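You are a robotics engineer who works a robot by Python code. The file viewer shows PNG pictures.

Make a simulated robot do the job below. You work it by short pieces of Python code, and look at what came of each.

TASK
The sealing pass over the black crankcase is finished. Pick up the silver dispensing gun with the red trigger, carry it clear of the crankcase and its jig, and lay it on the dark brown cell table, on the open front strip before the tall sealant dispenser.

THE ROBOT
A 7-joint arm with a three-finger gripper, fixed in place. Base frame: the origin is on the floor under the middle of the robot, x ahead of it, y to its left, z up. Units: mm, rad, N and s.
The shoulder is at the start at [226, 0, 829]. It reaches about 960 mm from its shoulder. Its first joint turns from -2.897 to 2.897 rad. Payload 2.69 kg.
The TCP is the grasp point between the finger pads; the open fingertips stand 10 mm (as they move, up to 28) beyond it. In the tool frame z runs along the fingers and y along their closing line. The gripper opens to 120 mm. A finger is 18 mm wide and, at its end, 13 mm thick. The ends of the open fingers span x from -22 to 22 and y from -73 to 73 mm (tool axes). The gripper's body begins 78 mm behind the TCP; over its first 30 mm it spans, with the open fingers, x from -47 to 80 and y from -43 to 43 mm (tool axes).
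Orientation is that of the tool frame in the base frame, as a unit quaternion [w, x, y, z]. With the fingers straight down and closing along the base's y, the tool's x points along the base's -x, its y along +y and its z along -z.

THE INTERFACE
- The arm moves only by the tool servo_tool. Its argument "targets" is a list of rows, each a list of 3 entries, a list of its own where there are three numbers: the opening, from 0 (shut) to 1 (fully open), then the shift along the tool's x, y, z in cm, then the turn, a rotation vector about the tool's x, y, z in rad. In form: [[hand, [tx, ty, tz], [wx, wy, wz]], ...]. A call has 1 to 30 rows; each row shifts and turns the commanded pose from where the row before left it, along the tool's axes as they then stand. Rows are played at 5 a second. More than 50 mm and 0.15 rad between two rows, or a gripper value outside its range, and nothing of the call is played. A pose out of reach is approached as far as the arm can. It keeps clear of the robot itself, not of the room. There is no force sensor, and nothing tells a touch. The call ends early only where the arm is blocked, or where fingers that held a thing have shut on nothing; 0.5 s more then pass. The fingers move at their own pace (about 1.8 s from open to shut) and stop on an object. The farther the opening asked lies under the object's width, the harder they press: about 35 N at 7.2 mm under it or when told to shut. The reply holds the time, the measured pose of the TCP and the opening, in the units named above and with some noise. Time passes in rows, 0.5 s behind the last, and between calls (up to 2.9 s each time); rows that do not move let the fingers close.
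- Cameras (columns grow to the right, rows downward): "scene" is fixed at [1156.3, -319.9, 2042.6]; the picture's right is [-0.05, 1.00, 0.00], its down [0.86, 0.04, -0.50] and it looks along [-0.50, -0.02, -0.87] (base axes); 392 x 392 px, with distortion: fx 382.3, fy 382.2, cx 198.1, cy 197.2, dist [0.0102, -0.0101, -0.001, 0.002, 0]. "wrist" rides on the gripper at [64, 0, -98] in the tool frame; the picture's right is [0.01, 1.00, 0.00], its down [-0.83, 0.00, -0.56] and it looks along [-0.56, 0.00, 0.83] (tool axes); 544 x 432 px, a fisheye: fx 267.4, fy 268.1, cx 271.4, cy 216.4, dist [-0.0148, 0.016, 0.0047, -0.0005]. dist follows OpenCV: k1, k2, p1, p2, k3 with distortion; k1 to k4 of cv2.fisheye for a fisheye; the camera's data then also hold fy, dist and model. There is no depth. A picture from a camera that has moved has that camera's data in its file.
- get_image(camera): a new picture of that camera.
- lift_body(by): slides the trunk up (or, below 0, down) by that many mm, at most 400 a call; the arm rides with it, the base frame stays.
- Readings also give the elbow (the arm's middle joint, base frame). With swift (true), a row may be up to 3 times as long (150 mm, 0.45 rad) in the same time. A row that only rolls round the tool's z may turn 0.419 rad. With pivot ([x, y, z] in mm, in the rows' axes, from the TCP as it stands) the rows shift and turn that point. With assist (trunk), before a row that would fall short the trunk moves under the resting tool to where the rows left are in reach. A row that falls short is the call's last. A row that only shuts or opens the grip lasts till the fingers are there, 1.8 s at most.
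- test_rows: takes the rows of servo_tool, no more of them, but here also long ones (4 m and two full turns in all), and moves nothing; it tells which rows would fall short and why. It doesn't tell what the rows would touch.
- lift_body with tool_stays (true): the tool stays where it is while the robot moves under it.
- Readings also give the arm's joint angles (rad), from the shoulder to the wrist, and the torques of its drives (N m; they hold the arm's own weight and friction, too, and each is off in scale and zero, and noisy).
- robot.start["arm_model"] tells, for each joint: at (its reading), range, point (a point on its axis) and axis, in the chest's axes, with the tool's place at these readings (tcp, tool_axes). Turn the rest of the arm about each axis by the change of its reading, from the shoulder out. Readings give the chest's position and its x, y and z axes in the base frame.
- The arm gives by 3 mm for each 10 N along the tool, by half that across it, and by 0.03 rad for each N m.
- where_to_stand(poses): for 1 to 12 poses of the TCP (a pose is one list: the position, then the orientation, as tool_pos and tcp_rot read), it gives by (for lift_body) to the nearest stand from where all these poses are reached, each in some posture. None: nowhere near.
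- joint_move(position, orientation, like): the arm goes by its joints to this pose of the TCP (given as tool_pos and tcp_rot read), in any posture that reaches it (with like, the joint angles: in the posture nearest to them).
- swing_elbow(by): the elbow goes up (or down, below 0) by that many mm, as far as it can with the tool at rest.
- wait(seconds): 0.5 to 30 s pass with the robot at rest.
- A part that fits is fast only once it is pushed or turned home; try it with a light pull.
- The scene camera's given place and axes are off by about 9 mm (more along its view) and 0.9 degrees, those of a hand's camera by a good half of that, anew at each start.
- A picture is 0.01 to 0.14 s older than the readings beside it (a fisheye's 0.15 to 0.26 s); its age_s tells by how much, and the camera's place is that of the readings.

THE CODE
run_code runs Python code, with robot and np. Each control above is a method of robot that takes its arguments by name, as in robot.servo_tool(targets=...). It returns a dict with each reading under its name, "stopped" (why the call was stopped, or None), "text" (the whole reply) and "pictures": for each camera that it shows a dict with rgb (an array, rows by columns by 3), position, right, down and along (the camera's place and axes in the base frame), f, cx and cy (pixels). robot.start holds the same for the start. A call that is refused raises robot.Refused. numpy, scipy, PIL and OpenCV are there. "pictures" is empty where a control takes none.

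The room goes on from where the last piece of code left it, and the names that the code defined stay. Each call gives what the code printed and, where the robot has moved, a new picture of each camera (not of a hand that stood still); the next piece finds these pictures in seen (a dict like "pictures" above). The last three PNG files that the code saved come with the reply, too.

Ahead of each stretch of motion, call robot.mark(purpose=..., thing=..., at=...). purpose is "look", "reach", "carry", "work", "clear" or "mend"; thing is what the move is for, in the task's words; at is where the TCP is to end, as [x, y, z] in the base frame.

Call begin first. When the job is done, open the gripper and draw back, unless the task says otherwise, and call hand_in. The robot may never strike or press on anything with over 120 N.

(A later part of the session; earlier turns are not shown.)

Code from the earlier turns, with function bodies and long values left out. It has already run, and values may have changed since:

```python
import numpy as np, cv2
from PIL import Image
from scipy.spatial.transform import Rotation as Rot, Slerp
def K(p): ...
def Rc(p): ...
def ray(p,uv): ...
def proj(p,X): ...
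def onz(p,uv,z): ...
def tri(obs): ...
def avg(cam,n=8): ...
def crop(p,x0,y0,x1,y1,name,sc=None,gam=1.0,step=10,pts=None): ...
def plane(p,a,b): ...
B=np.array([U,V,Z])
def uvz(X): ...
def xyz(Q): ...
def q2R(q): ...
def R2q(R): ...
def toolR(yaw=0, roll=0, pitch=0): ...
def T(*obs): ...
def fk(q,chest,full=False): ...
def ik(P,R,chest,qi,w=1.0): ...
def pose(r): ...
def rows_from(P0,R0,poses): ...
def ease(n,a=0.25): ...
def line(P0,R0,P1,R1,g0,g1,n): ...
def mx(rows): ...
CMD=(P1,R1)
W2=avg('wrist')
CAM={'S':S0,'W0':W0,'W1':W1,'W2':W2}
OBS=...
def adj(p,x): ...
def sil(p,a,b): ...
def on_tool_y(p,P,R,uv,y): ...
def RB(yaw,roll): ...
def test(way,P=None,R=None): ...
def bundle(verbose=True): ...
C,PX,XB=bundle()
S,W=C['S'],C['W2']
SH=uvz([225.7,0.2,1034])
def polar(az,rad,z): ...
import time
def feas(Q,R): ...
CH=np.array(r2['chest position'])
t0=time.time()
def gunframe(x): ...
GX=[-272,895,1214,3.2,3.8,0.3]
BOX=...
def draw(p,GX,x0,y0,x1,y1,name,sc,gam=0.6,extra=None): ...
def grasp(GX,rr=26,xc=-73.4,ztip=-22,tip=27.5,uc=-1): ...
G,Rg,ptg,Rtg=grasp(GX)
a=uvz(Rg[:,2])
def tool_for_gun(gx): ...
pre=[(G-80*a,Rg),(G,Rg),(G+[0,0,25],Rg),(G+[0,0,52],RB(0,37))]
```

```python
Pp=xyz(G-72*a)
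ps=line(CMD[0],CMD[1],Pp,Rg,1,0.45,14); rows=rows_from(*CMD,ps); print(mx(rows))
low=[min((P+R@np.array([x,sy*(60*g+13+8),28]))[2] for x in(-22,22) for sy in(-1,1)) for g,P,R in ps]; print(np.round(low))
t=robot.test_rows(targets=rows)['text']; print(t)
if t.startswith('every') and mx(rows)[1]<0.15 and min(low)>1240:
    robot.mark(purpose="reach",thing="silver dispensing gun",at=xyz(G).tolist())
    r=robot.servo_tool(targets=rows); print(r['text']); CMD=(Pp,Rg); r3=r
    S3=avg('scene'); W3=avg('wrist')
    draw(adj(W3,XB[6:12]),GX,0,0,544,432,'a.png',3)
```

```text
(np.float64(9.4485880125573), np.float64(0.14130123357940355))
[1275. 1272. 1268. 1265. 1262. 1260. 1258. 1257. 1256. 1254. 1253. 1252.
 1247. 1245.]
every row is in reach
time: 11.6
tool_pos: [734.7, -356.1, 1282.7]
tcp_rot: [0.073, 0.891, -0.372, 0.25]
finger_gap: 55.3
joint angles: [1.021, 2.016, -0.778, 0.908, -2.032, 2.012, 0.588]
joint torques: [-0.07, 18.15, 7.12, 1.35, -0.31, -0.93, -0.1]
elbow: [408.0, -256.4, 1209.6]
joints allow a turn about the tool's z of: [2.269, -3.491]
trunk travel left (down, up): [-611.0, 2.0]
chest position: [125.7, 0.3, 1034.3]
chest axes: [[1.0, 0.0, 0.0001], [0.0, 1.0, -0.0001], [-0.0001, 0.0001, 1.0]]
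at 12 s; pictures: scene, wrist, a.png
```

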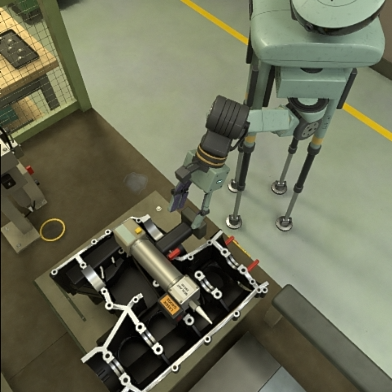

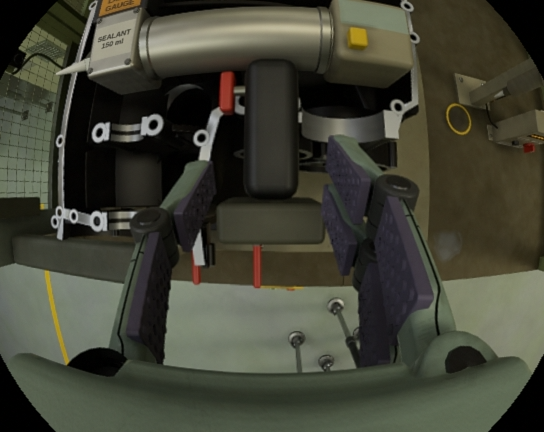

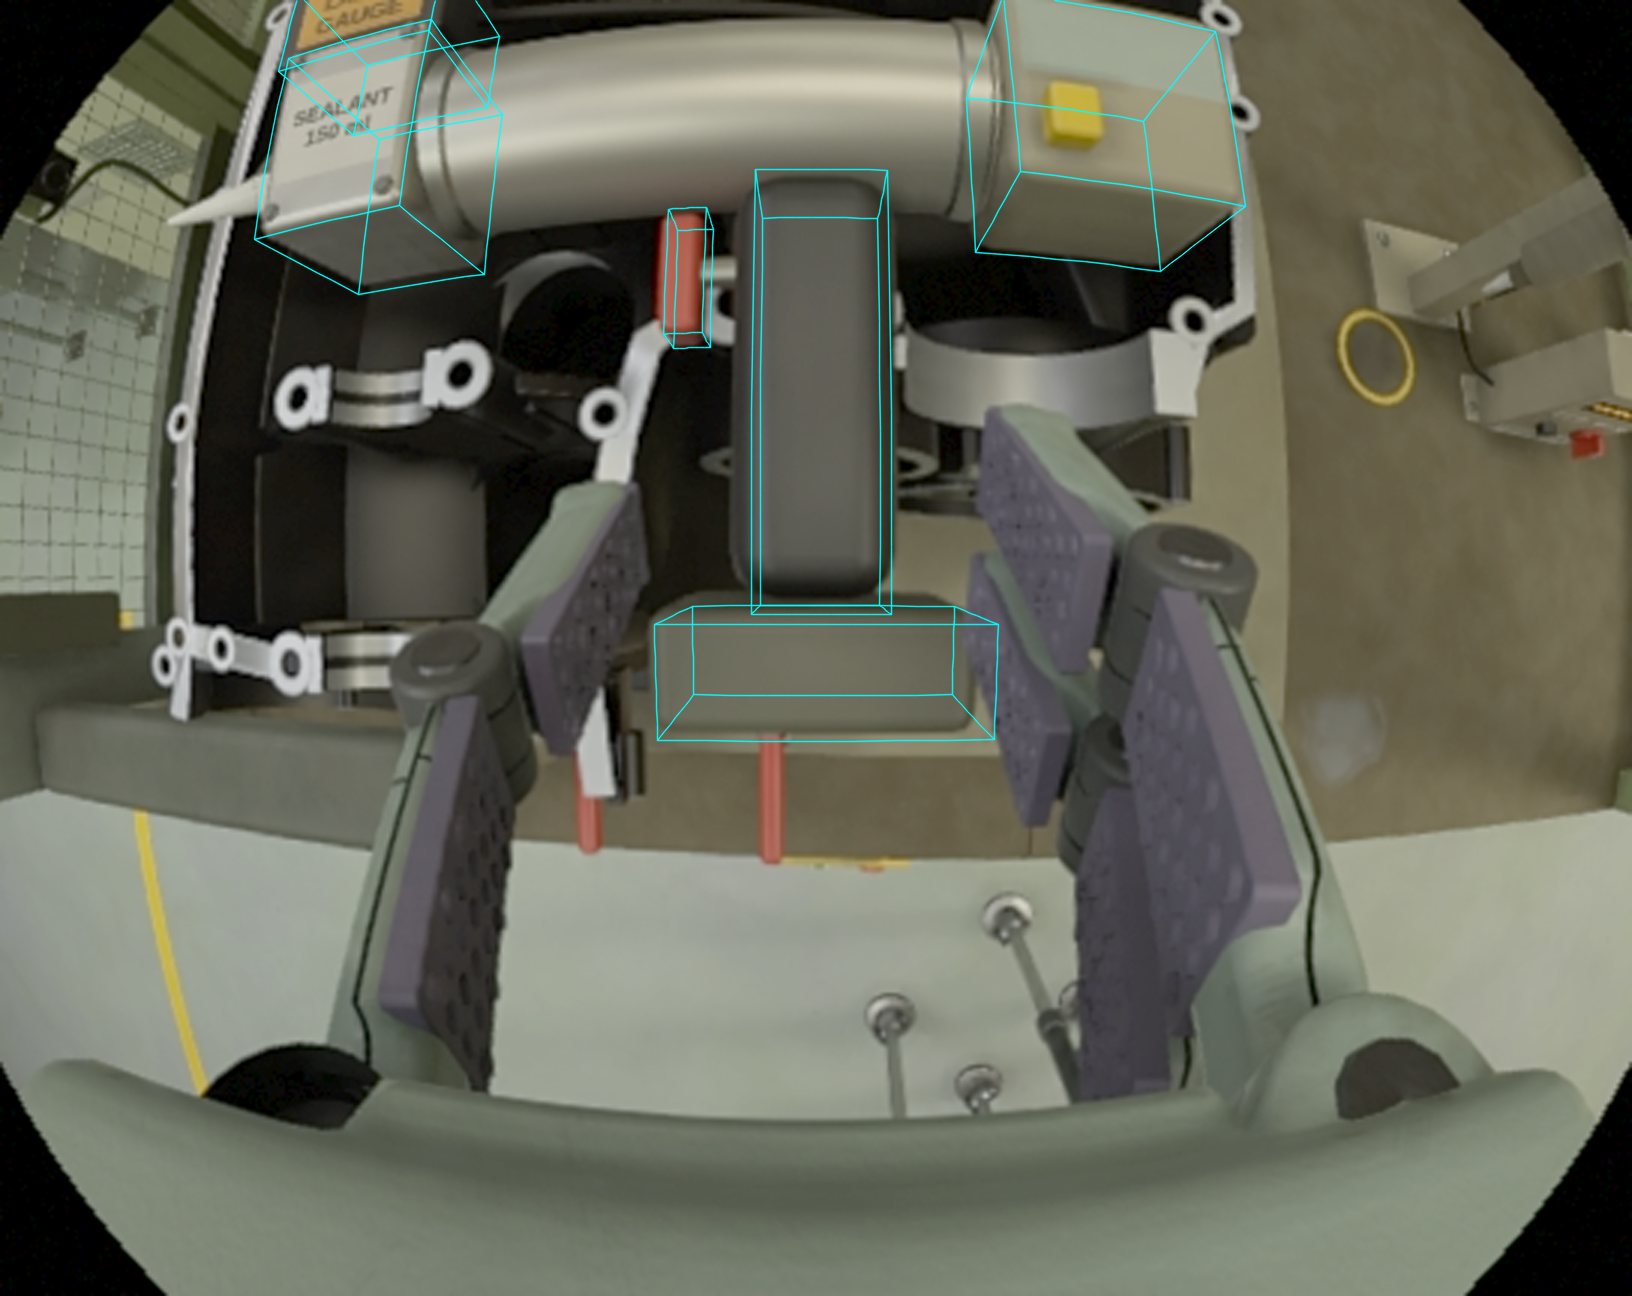

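```python
CAM['W3']=W3
for n,uv in dict(h5=(152.8,124.2),h6=(98.8,131.8),h4=(200.5,137.5),h7=(397.2,106.2),h1=(96.2,220.2),sB=(127.2,61.2),sA=(89.5,69.2),ybtn=(358.2,36.2),ring=(458.2,118.5),cl1=(256.5,285.5),cl2=(196.2,282)).items(): OBS[n]['W3']=uv
C,PX,XB=bundle(); S,W,Wc=C['S'],C['W2'],C['W3']
P3,R3=pose(r3)
print('single',[on_tool_y(Wc,P3,R3,uv,-(55.3/2+1.3)).round(1).tolist() for uv in [(212.5,161),(216.5,192),(190,250),(182,213.5)]])
print('dbl1',[on_tool_y(Wc,P3,R3,uv,55.3/2+1.3).round(1).tolist() for uv in [(328.5,135.5),(325,167),(353,224),(362,179)]])
print('bearing',uvz(onz(Wc,[(301,111),(301,122),(384,138),(384,110)],1191)))
crop(W3,190,40,350,260,'a.png',gam=0.5,step=10,sc=6)
```

```text
cost 48.935065442040916 scene [ 5.  -3.5 10.4] [0.4 0.2 0.2] wrist [0.3 5.3 7.4] [-0.1 -0.1  0.2] pad [0.  1.7 0.2 0.2] padres 2.5069211639072364 [array([-1.2, -0.5]), array([-1.8, -0.1]), array([ 0.9, -0.7]), array([0.8, 0.4])]
h1 [-436.   753.1 1191.4] [0.6 0.6 1.1] [0.1, 0.3, 0.4]
h2 [-374.7  752.9 1191.5] [0.6 0.6 1.1] [0.1, 0.0]
h3 [-333.1  763.  1191.5] [0.6 0.6 1.1] [0.0, 0.0]
h4 [-330.4  821.  1191.5] [0.6 0.6 1.1] [0.2, 0.0, 0.0]
h5 [-374.9  836.  1191.5] [0.7 0.6 1.1] [0.2, 0.2, 0.1]
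h6 [-436.1  836.1 1191.4] [0.8 0.6 1.1] [0.1, 0.0, 0.1]
h7 [-171.   851.4 1191.4] [0.7 1.2 1.1] [0.1, 0.1, 0.1]
h8 [-293.2 1028.8 1191.5] [1.2 1.4 1.1] [0.0, 0.0]
h9 [-259.9 1018.3 1191.3] [1.1 1.5 1.1] [0.1, 0.1]
h10 [-436.5 1007.5 1191.5] [1.4 1.  1.1] [0.2, 0.2]
h11 [-175.9 1018.3 1191.4] [1.  1.8 1.1] [0.1, 0.1]
h12 [-146.1 1077.  1191.4] [1.2 2.1 1.1] [0.3, 0.3]
h13 [-375.6 1092.4 1191.6] [1.5 1.4 1.1] [0.1, 0.2]
h14 [-436.7 1092.9 1191.6] [1.7 1.3 1.1] [0.3, 0.3]
ring [ 235.7 1016.4  745.3] [2.5 5.6 5.8] [0.2, 0.3, 0.4]
bolt [-53.5 720.3 935.6] [3.7 3.7 7.3] [0.3, 0.2]
bcorner [  6.4 683.1 934.4] [4.7 4.  7.5] [0.0, 0.0]
cl2 [-407.4  634.5  985.6] [0.8 0.9 1.9] [0.2, 0.7, 0.4, 0.5]
cl1 [-306.7  634.5  986.1] [0.8 1.  1.9] [0.3, 0.5, 0.4, 0.3]
sA [-407.2  870.7 1246.9] [0.8 0.6 0.9] [0.1, 0.2, 0.2]
sB [-372.5  869.9 1245.3] [0.8 0.7 0.9] [0.2, 0.3, 0.2]
sC [-407.5  916.  1249.3] [1.  0.8 1. ] [0.0, 0.0]
sD [-372.7  916.3 1248.2] [1.  1.  1.1] [0.5, 0.3]
ybtn [-216.4  879.  1244.4] [0.6 1.1 1.1] [0.1, 0.1, 0.1]
boxj [-649.6  750.   785.6] [2.2 1.6 2.6] [0.1, 0.0]
bc2 [-466.3  726.7  735.4] [3.4 6.1 7.6] [0.5, 0.7]
tc [-971.   554.6  740.8] [7.2 3.4 7. ] [0.1, 0.1]
postf [-517.5  629.7  753. ] [3.  4.5 7.8] [0.4, 0.5]
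single [[9.4, -29.0, 23.0], [-8.2, -29.0, 24.4], [-2.5, -29.0, -26.8], [12.3, -29.0, -26.6]]
dbl1 [[17.1, 29.0, 40.5], [-1.8, 29.0, 41.9], [1.3, 29.0, -16.7], [19.7, 29.0, -17.0]]
bearing [[-251.5  841.2 1191. ]
 [-251.5  832.1 1191. ]
 [-184.7  822.8 1191. ]
 [-183.2  846.7 1191. ]]
at 12 s; pictures: a.png
```

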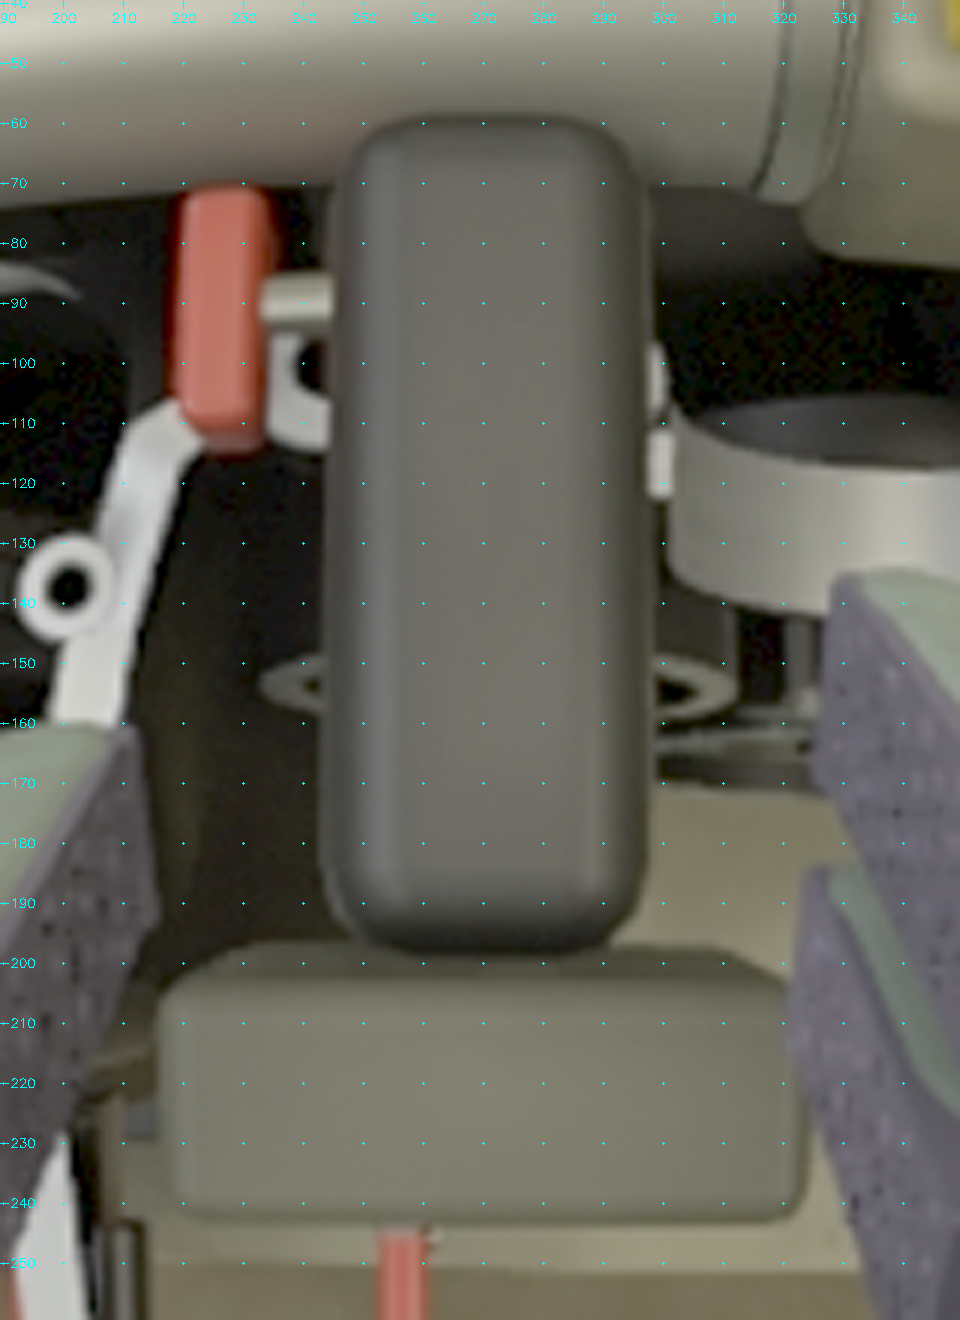

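```python
def on_tool_x(p,P,R,uv,x):
    d=R.T@ray(p,uv); o=R.T@(p['position']-P); return o+d*(x-o[0])/d[0]
print([on_tool_x(Wc,P3,R3,uv,x).round(1).tolist() for uv,x in [((212.5,160.5),9),((216.5,192),-9),((328.5,135),22),((325,167),4),((323.7,184),-4),((320.7,212),-22)]])
def tl(X): return (Rg.T@(X-Pp)).round(1)
for n,obs in [('trig end top',[(S,(178,248.7)),(W,(228.7,158)),(Wc,(226,110.5))]),('trig end bot',[(W,(222,154.5)),(Wc,(227,115))]),('stem',[(S,(169.8,251)),(W,(238.2,162)),(Wc,(239,89))]),
 ('bat top +v-u',[(S,(199.3,228.7)),(W,(181,184.5)),(Wc,(215.5,204.5))]),('bat top +v+u',[(S,(181,211.5)),(W,(191,244)),(Wc,(325,205))]),
 ('bat top -v-u',[(S,(205.5,223.5)),(W,(157,194)),(Wc,(218,243))]),('bat top -v+u',[(S,(187.3,206.5)),(W,(171,254)),(Wc,(323.5,243))])]:
    X,e=tri(obs); print(n,uvz(X),tl(X),np.round(e,1))
for uv in [(244.5,80),(298,80),(243,170),(297.7,170)]:
    X=onz(Wc,uv,1216 if uv[1]<100 else 1213); print('handle',uvz(X),tl(X))
print('now',tl(P3),np.degrees(Rot.from_matrix(Rg.T@R3).as_rotvec()))
GX=[-271.6,895,1214.2,3.2,3.8,-0.2]
BOX['handle']=((-19.5,16.5),(-122,-22),(-15,15)); BOX['bat']=((-34,33),(-148,-124),(-26,26)); BOX['trig']=((-38,-28),(-60,-28),(-7,7))
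draw(Wc,GX,60,0,440,280,'a.png',4); draw(W,GX,120,20,340,270,'b.png',5)
```

```text
[[9.0, -29.3, 24.7], [-9.0, -29.3, 25.8], [22.0, 25.3, 24.5], [4.0, 26.0, 28.4], [-4.0, 25.5, 25.3], [-22.0, 26.0, 27.0]]
trig end top [-304.6  834.8 1216.5] [ 21.8 -32.2  91.2] [0.3 0.7 1. ]
trig end bot [-306.2  834.2 1206.8] [ 16.4 -33.2  99.4] [0.7 0.7]
stem [-295.3  851.4 1213.5] [ 34.8 -22.7 101.5] [0.8 1.  1.1]
bat top +v-u [-305.6  769.3 1232.3] [-27.3 -34.7  44.9] [0.4 0.3 0.3]
bat top +v+u [-239.2  769.3 1227.5] [-28.3  31.8  45.7] [1.5 0.8 0.8]
bat top -v-u [-304.7  746.8 1229.3] [-48.3 -33.9  36.3] [1.9 0.3 2.1]
bat top -v+u [-238.5  746.6 1224.6] [-49.4  32.5  36.8] [1.7 0.8 1.4]
handle [-292.3  857.1 1216. ] [ 41.1 -19.7 102. ]
handle [-254.6  856.6 1216. ] [41.4 17.9 99.8]
handle [-292.  792. 1213.] [-16.9 -19.8  72.3]
handle [-255.   792.2 1213. ] [-16.   17.1  70.4]
now [0.2 0.4 0.3] [ 0.   0.2 -0. ]
at 12 s; pictures: a.png, b.png
```

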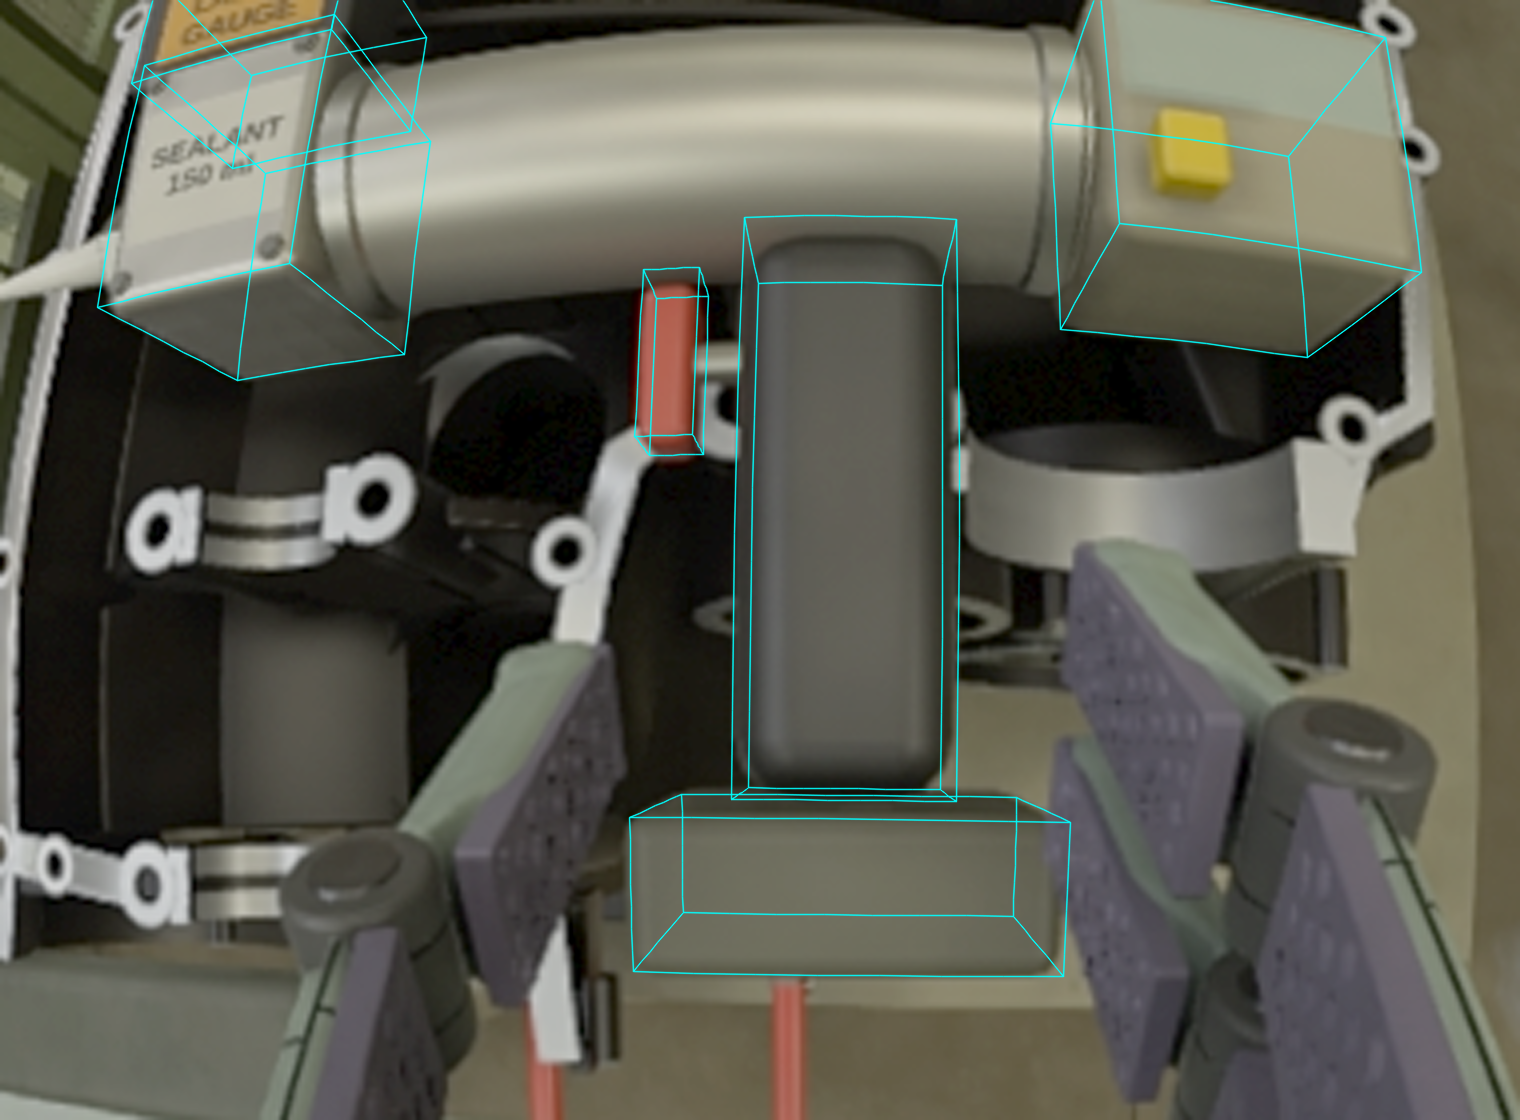

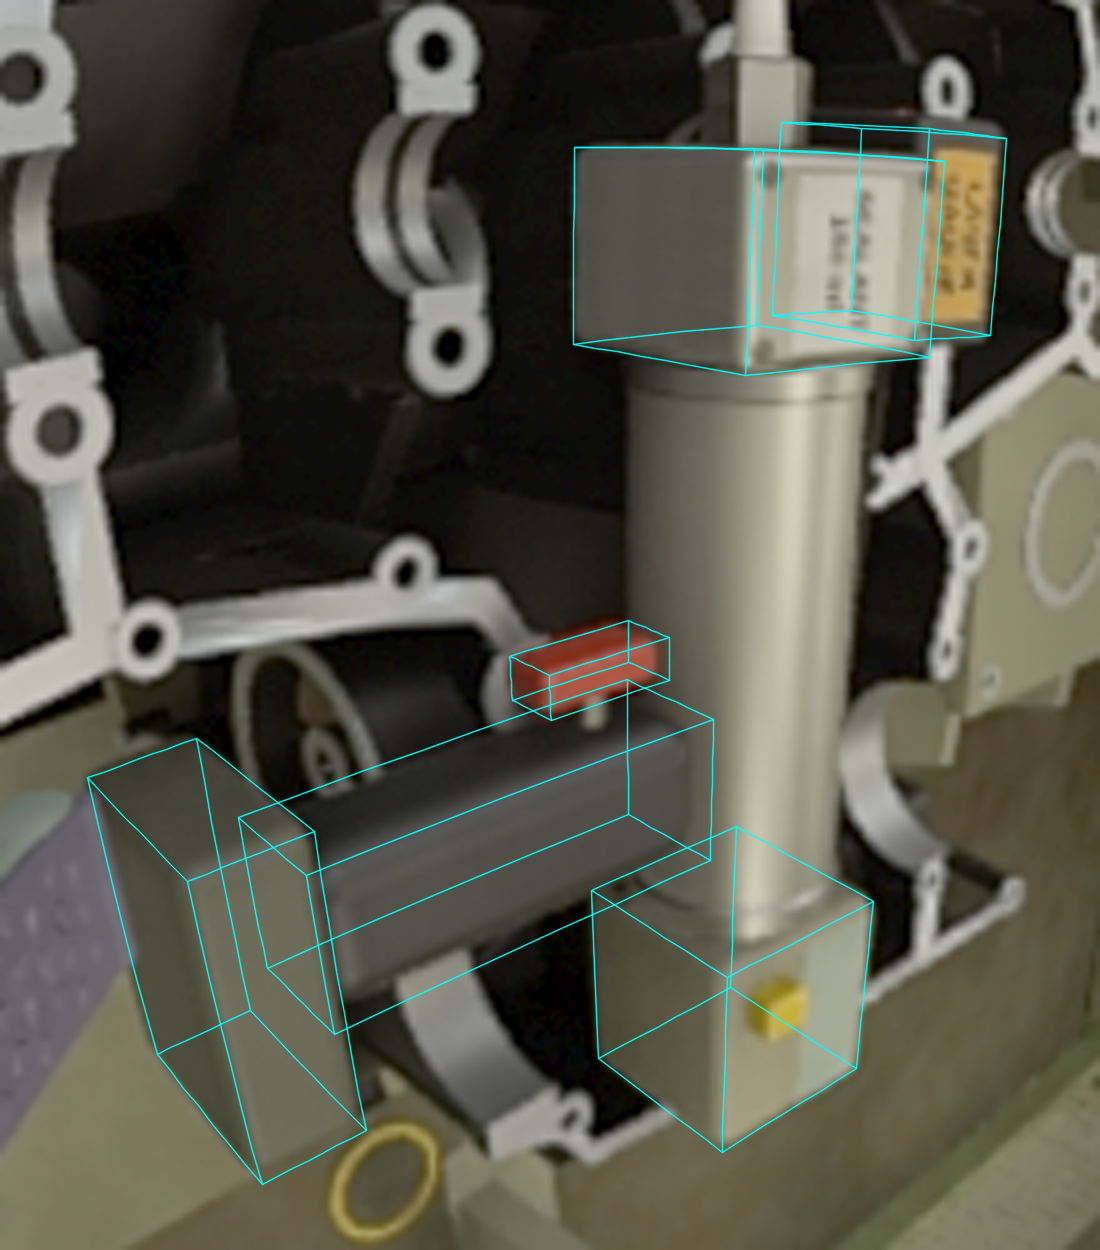

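```python
Pg=Pp+Rg@np.array([0,0,72.5])
rows=rows_from(*CMD,line(*CMD,Pg,Rg,0.45,0.45,8)); print(mx(rows))
r=robot.servo_tool(targets=rows); print(r['text']); CMD=(Pg,Rg); r4=r
W4=avg('wrist'); P4,R4=pose(r4); print(Rg.T@(P4-Pg),np.degrees(Rot.from_matrix(Rg.T@R4).as_rotvec()))
draw(adj(W4,XB[6:12]),GX,0,0,544,432,'a.png',3)
```

```text
(np.float64(10.963045429668819), np.float64(9.19860366819918e-17))
time: 13.6
tool_pos: [764.5, -379.4, 1220.8]
tcp_rot: [0.073, 0.892, -0.371, 0.249]
finger_gap: 55.3
joint angles: [1.044, 1.894, -0.824, 0.99, -2.049, 1.927, 0.611]
joint torques: [-0.19, 18.82, 8.12, 1.93, -0.28, -0.98, -0.09]
elbow: [415.1, -276.9, 1170.7]
joints allow a turn about the tool's z of: [2.443, -3.665]
trunk travel left (down, up): [-611.0, 2.0]
chest position: [125.7, 0.2, 1034.3]
chest axes: [[1.0, 0.0, 0.0], [0.0, 1.0, 0.0], [0.0, 0.0, 1.0]]
[ 2.  -0.5  0.3] [ 0.   0.1 -0.2]
at 14 s; pictures: scene, wrist, a.png
```

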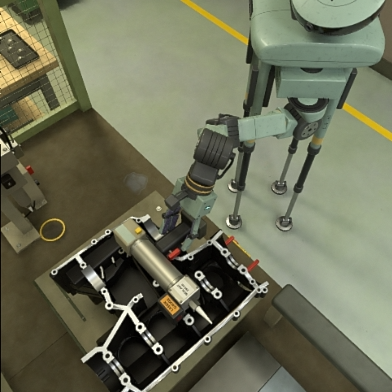

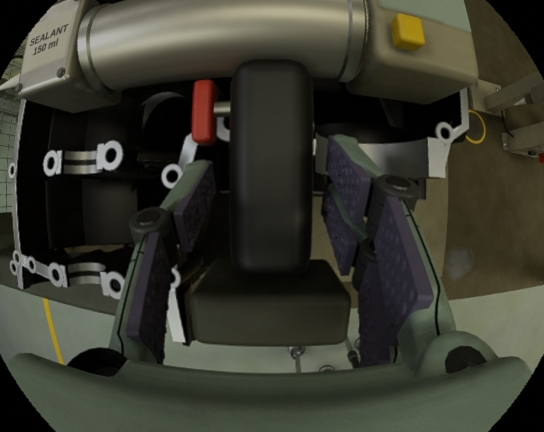

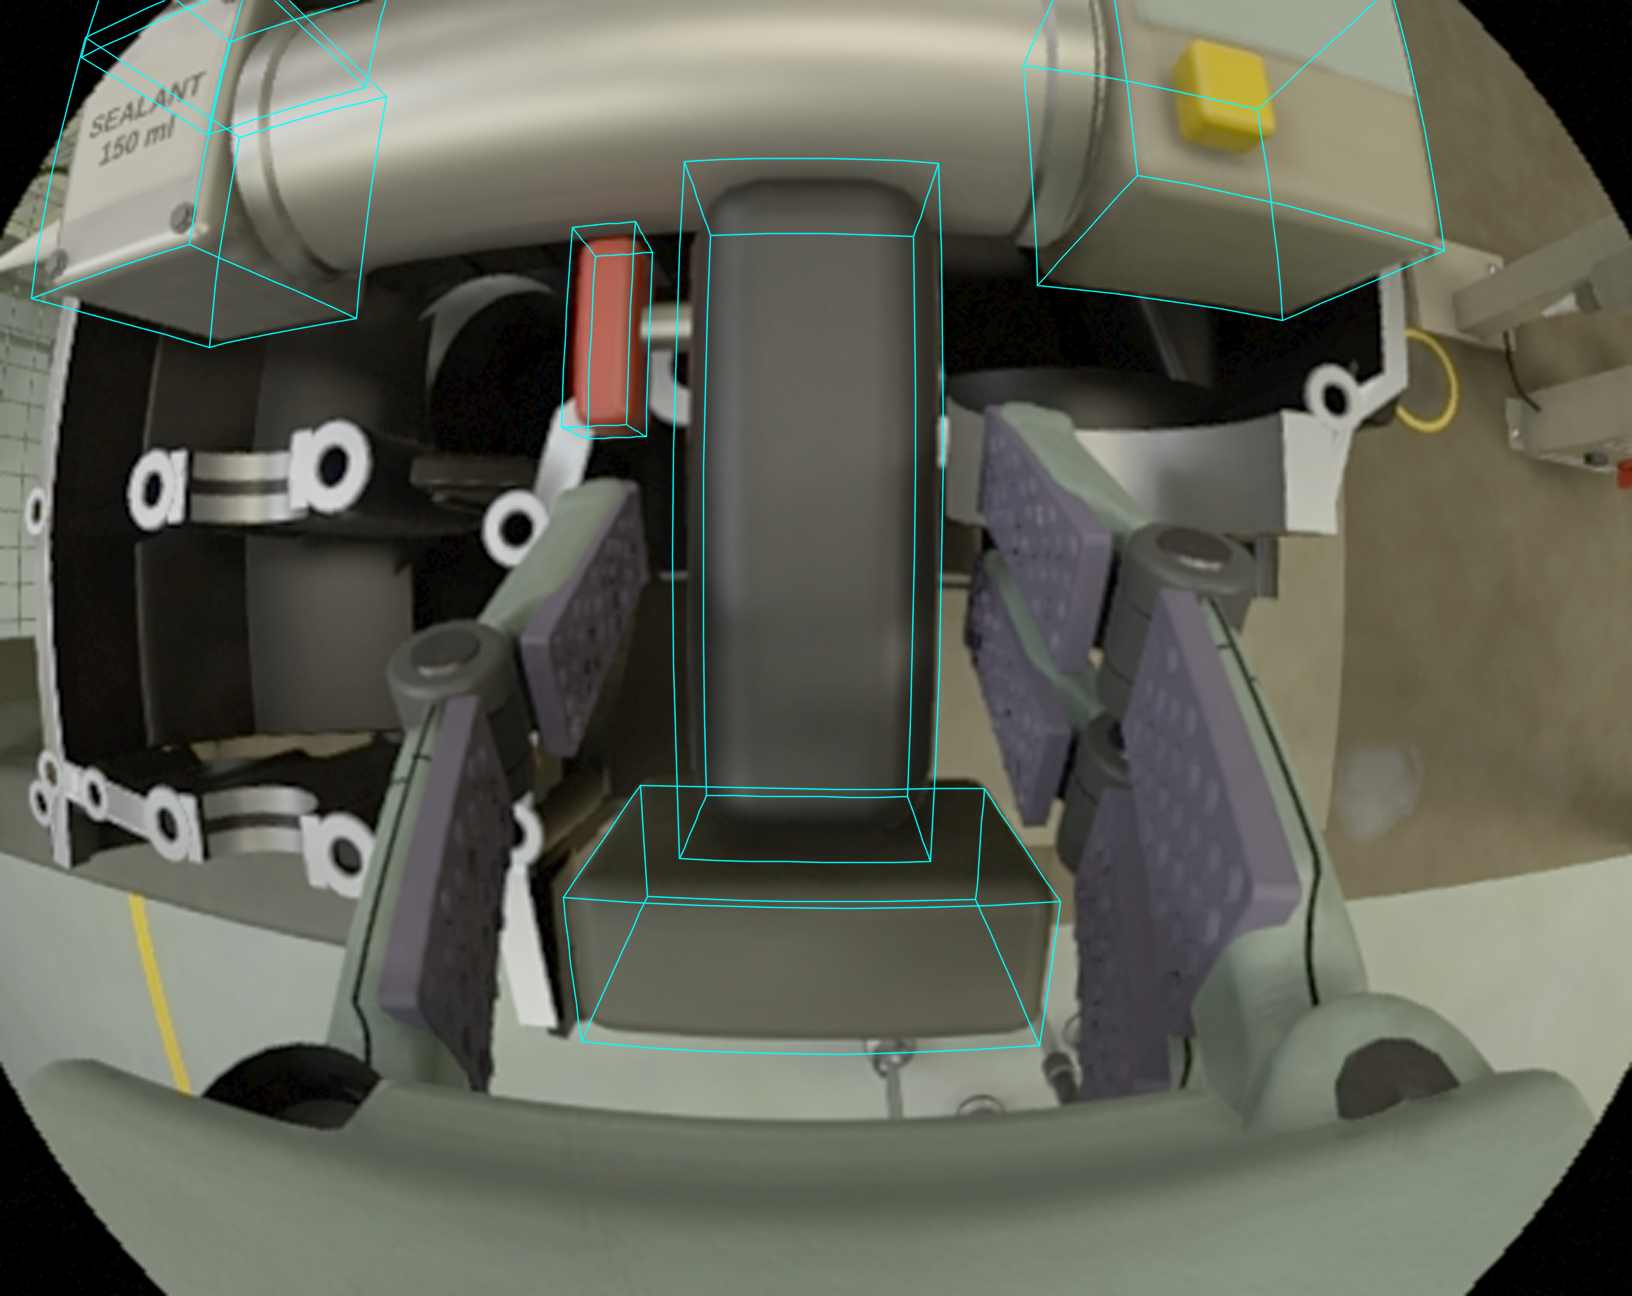

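```python
r=robot.servo_tool(targets=[[0,[0,0,0],[0,0,0]]]); print(r['text']); r5=r
W5=avg('wrist'); S5=avg('scene'); P5,R5=pose(r5); print(Rg.T@(P5-Pg),np.degrees(Rot.from_matrix(Rg.T@R5).as_rotvec()))
draw(adj(W5,XB[6:12]),GX,0,0,544,432,'a.png',3)
```

```text
time: 14.6
tool_pos: [763.5, -379.5, 1220.9]
tcp_rot: [0.075, 0.891, -0.373, 0.249]
finger_gap: 38.0
joint angles: [1.045, 1.894, -0.824, 0.991, -2.049, 1.929, 0.614]
joint torques: [-1.18, 19.21, 8.65, 2.43, -0.02, -1.45, -0.06]
elbow: [416.9, -277.4, 1169.4]
joints allow a turn about the tool's z of: [2.443, -3.665]
trunk travel left (down, up): [-611.0, 2.0]
chest position: [125.6, 0.1, 1034.3]
chest axes: [[1.0, 0.0, 0.0002], [0.0, 1.0, 0.0001], [-0.0002, -0.0001, 1.0]]
[ 1.5  0.3 -0.1] [-0.3  0.2  0. ]
at 15 s; pictures: scene, wrist, a.png
```

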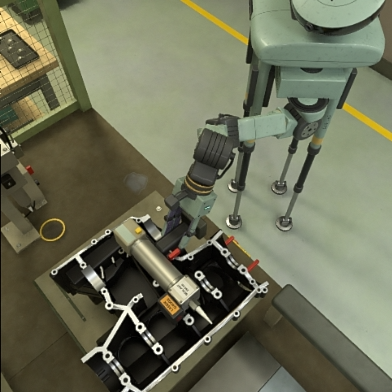

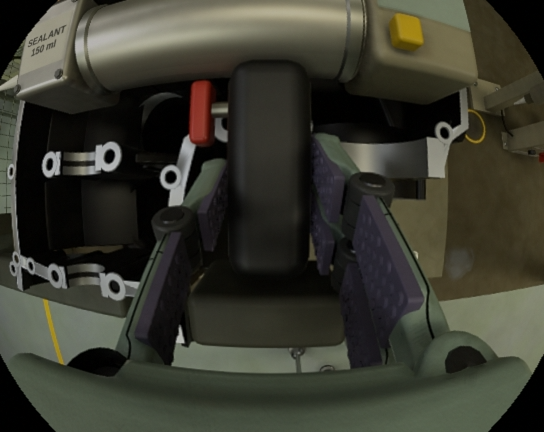

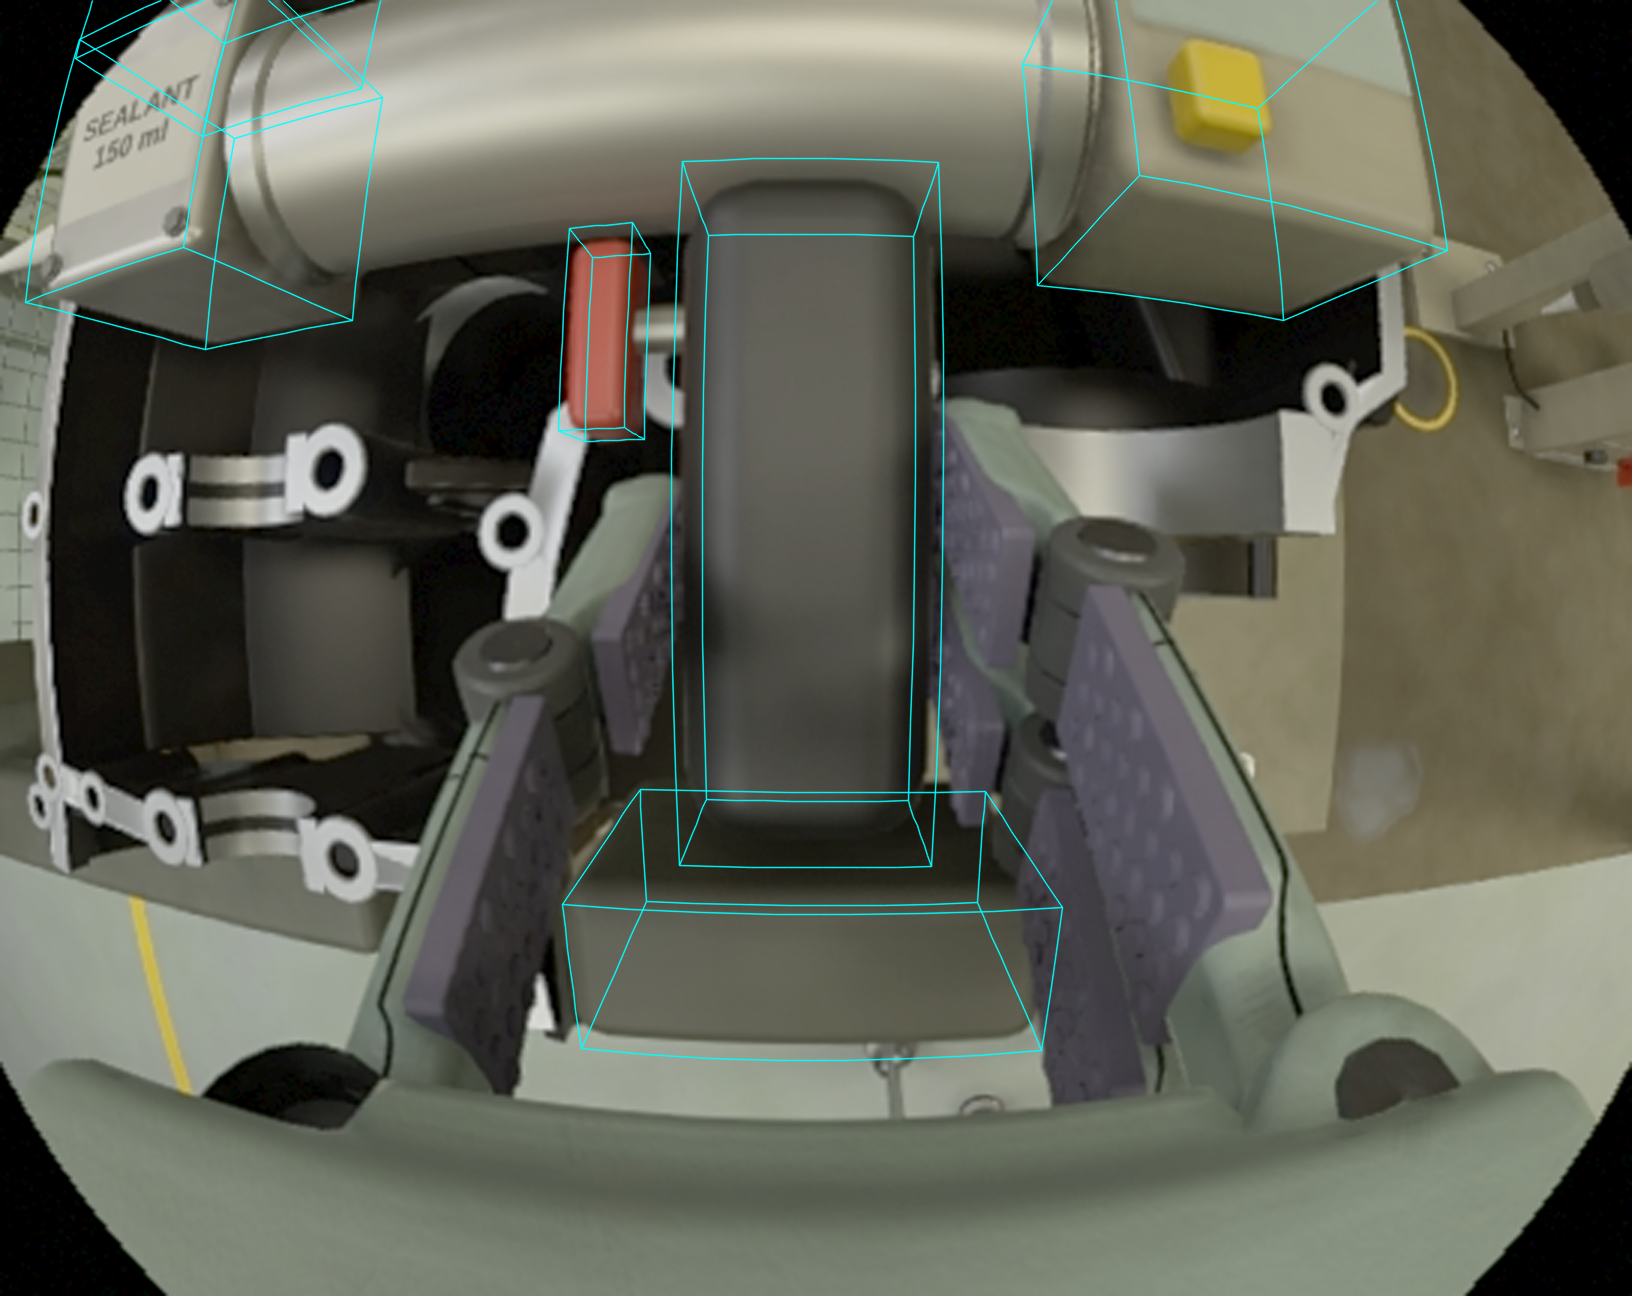

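```python
Pl=Pg+[0,0,50]; Rl=RB(0,37)
sl=Slerp([0,1],Rot.from_matrix([Rg,Rl]))
ps=[(0,Pg+(Pl-Pg)*s_,sl(min(1,s_**1.4)).as_matrix()) for s_ in ease(9,0.35)]
rows=rows_from(*CMD,ps); t=robot.test_rows(targets=rows)['text']; print(mx(rows),t)
if t.startswith('every'):
    robot.mark(purpose="carry",thing="silver dispensing gun",at=xyz((340,690,782)).tolist())
    r=robot.servo_tool(targets=rows); print(r['text']); CMD=(Pl,Rl); r6=r
    W6=avg('wrist'); S6=avg('scene'); P6,R6=pose(r6); print(Rl.T@(P6-Pl),np.degrees(Rot.from_matrix(Rl.T@R6).as_rotvec()))
    draw(dict(adj(W5,XB[6:12]),rgb=W6['rgb']),GX,0,0,544,432,'a.png',3)
```

```text
(np.float64(7.407720218140187), np.float64(0.02469181722680209)) every row is in reach
time: 17.6
tool_pos: [764.3, -379.5, 1270.5]
tcp_rot: [0.121, 0.876, -0.363, 0.292]
finger_gap: 38.0
joint angles: [1.037, 1.984, -0.852, 0.963, -2.089, 1.885, 0.581]
joint torques: [-0.57, 25.43, 12.86, 3.78, -1.27, -3.52, 0.03]
elbow: [413.9, -265.1, 1198.3]
joints allow a turn about the tool's z of: [2.443, -3.665]
trunk travel left (down, up): [-611.0, 2.0]
chest position: [126.7, 1.1, 1032.7]
chest axes: [[1.0, 0.0, -0.0011], [0.0, 1.0, 0.0005], [0.0011, -0.0005, 1.0]]
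[ 1.7 -0.2  0.8] [-0.  -0.1  0. ]
at 18 s; pictures: scene, wrist, a.png
```

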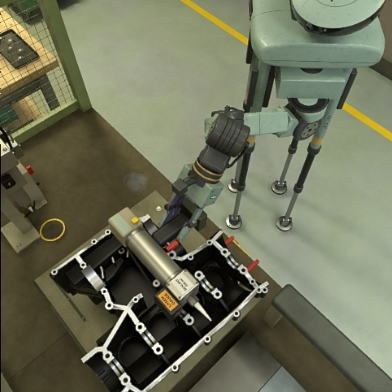

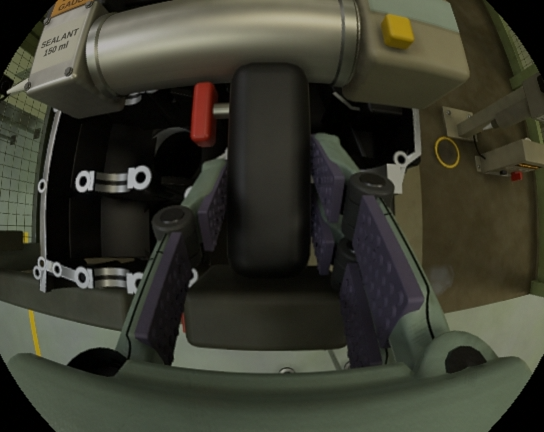

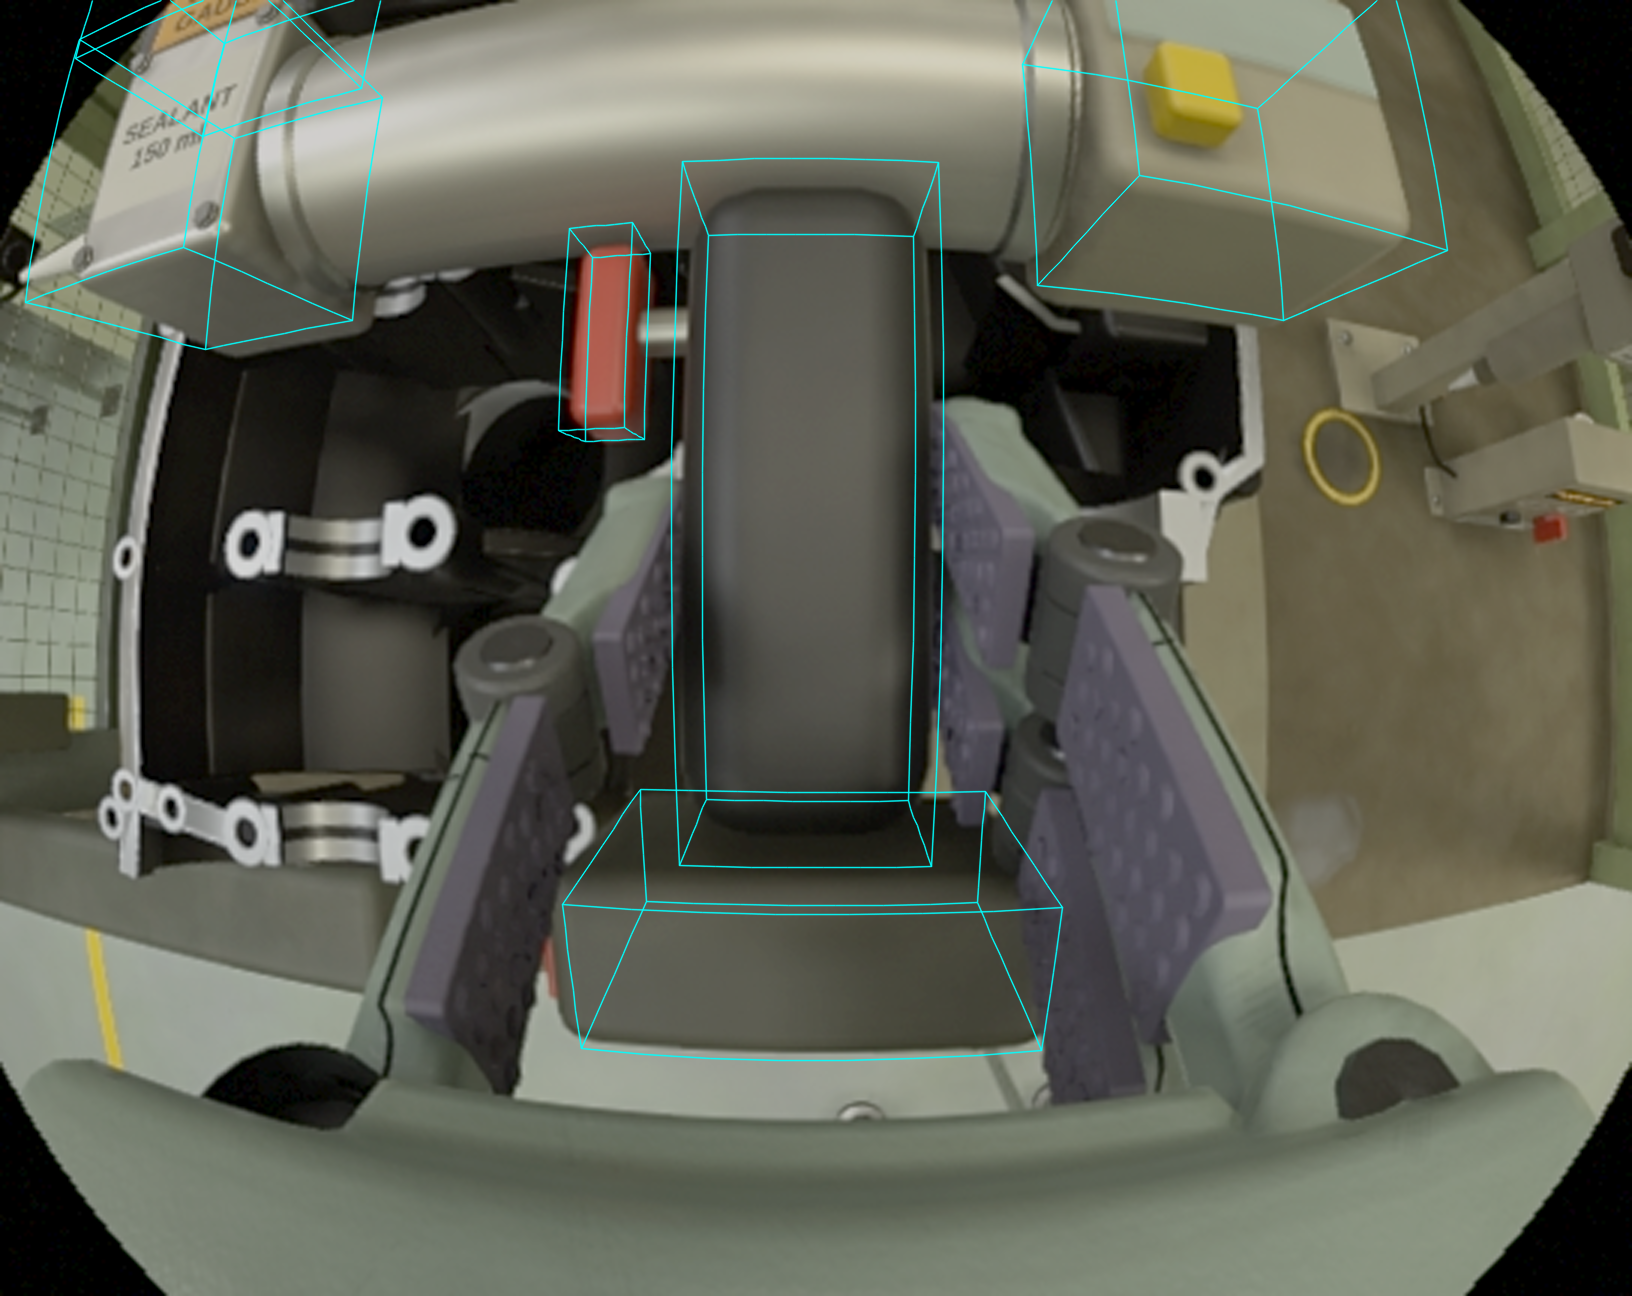

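```python
crop(S6,95,190,225,330,'a.png',gam=0.8,step=10,sc=9)
crop(W6,0,0,240,160,'b.png',gam=0.7,step=10,sc=6)
crop(W6,320,0,480,130,'c.png',gam=0.7,step=10,sc=8)
```

```text
at 18 s; pictures: a.png, b.png, c.png
```

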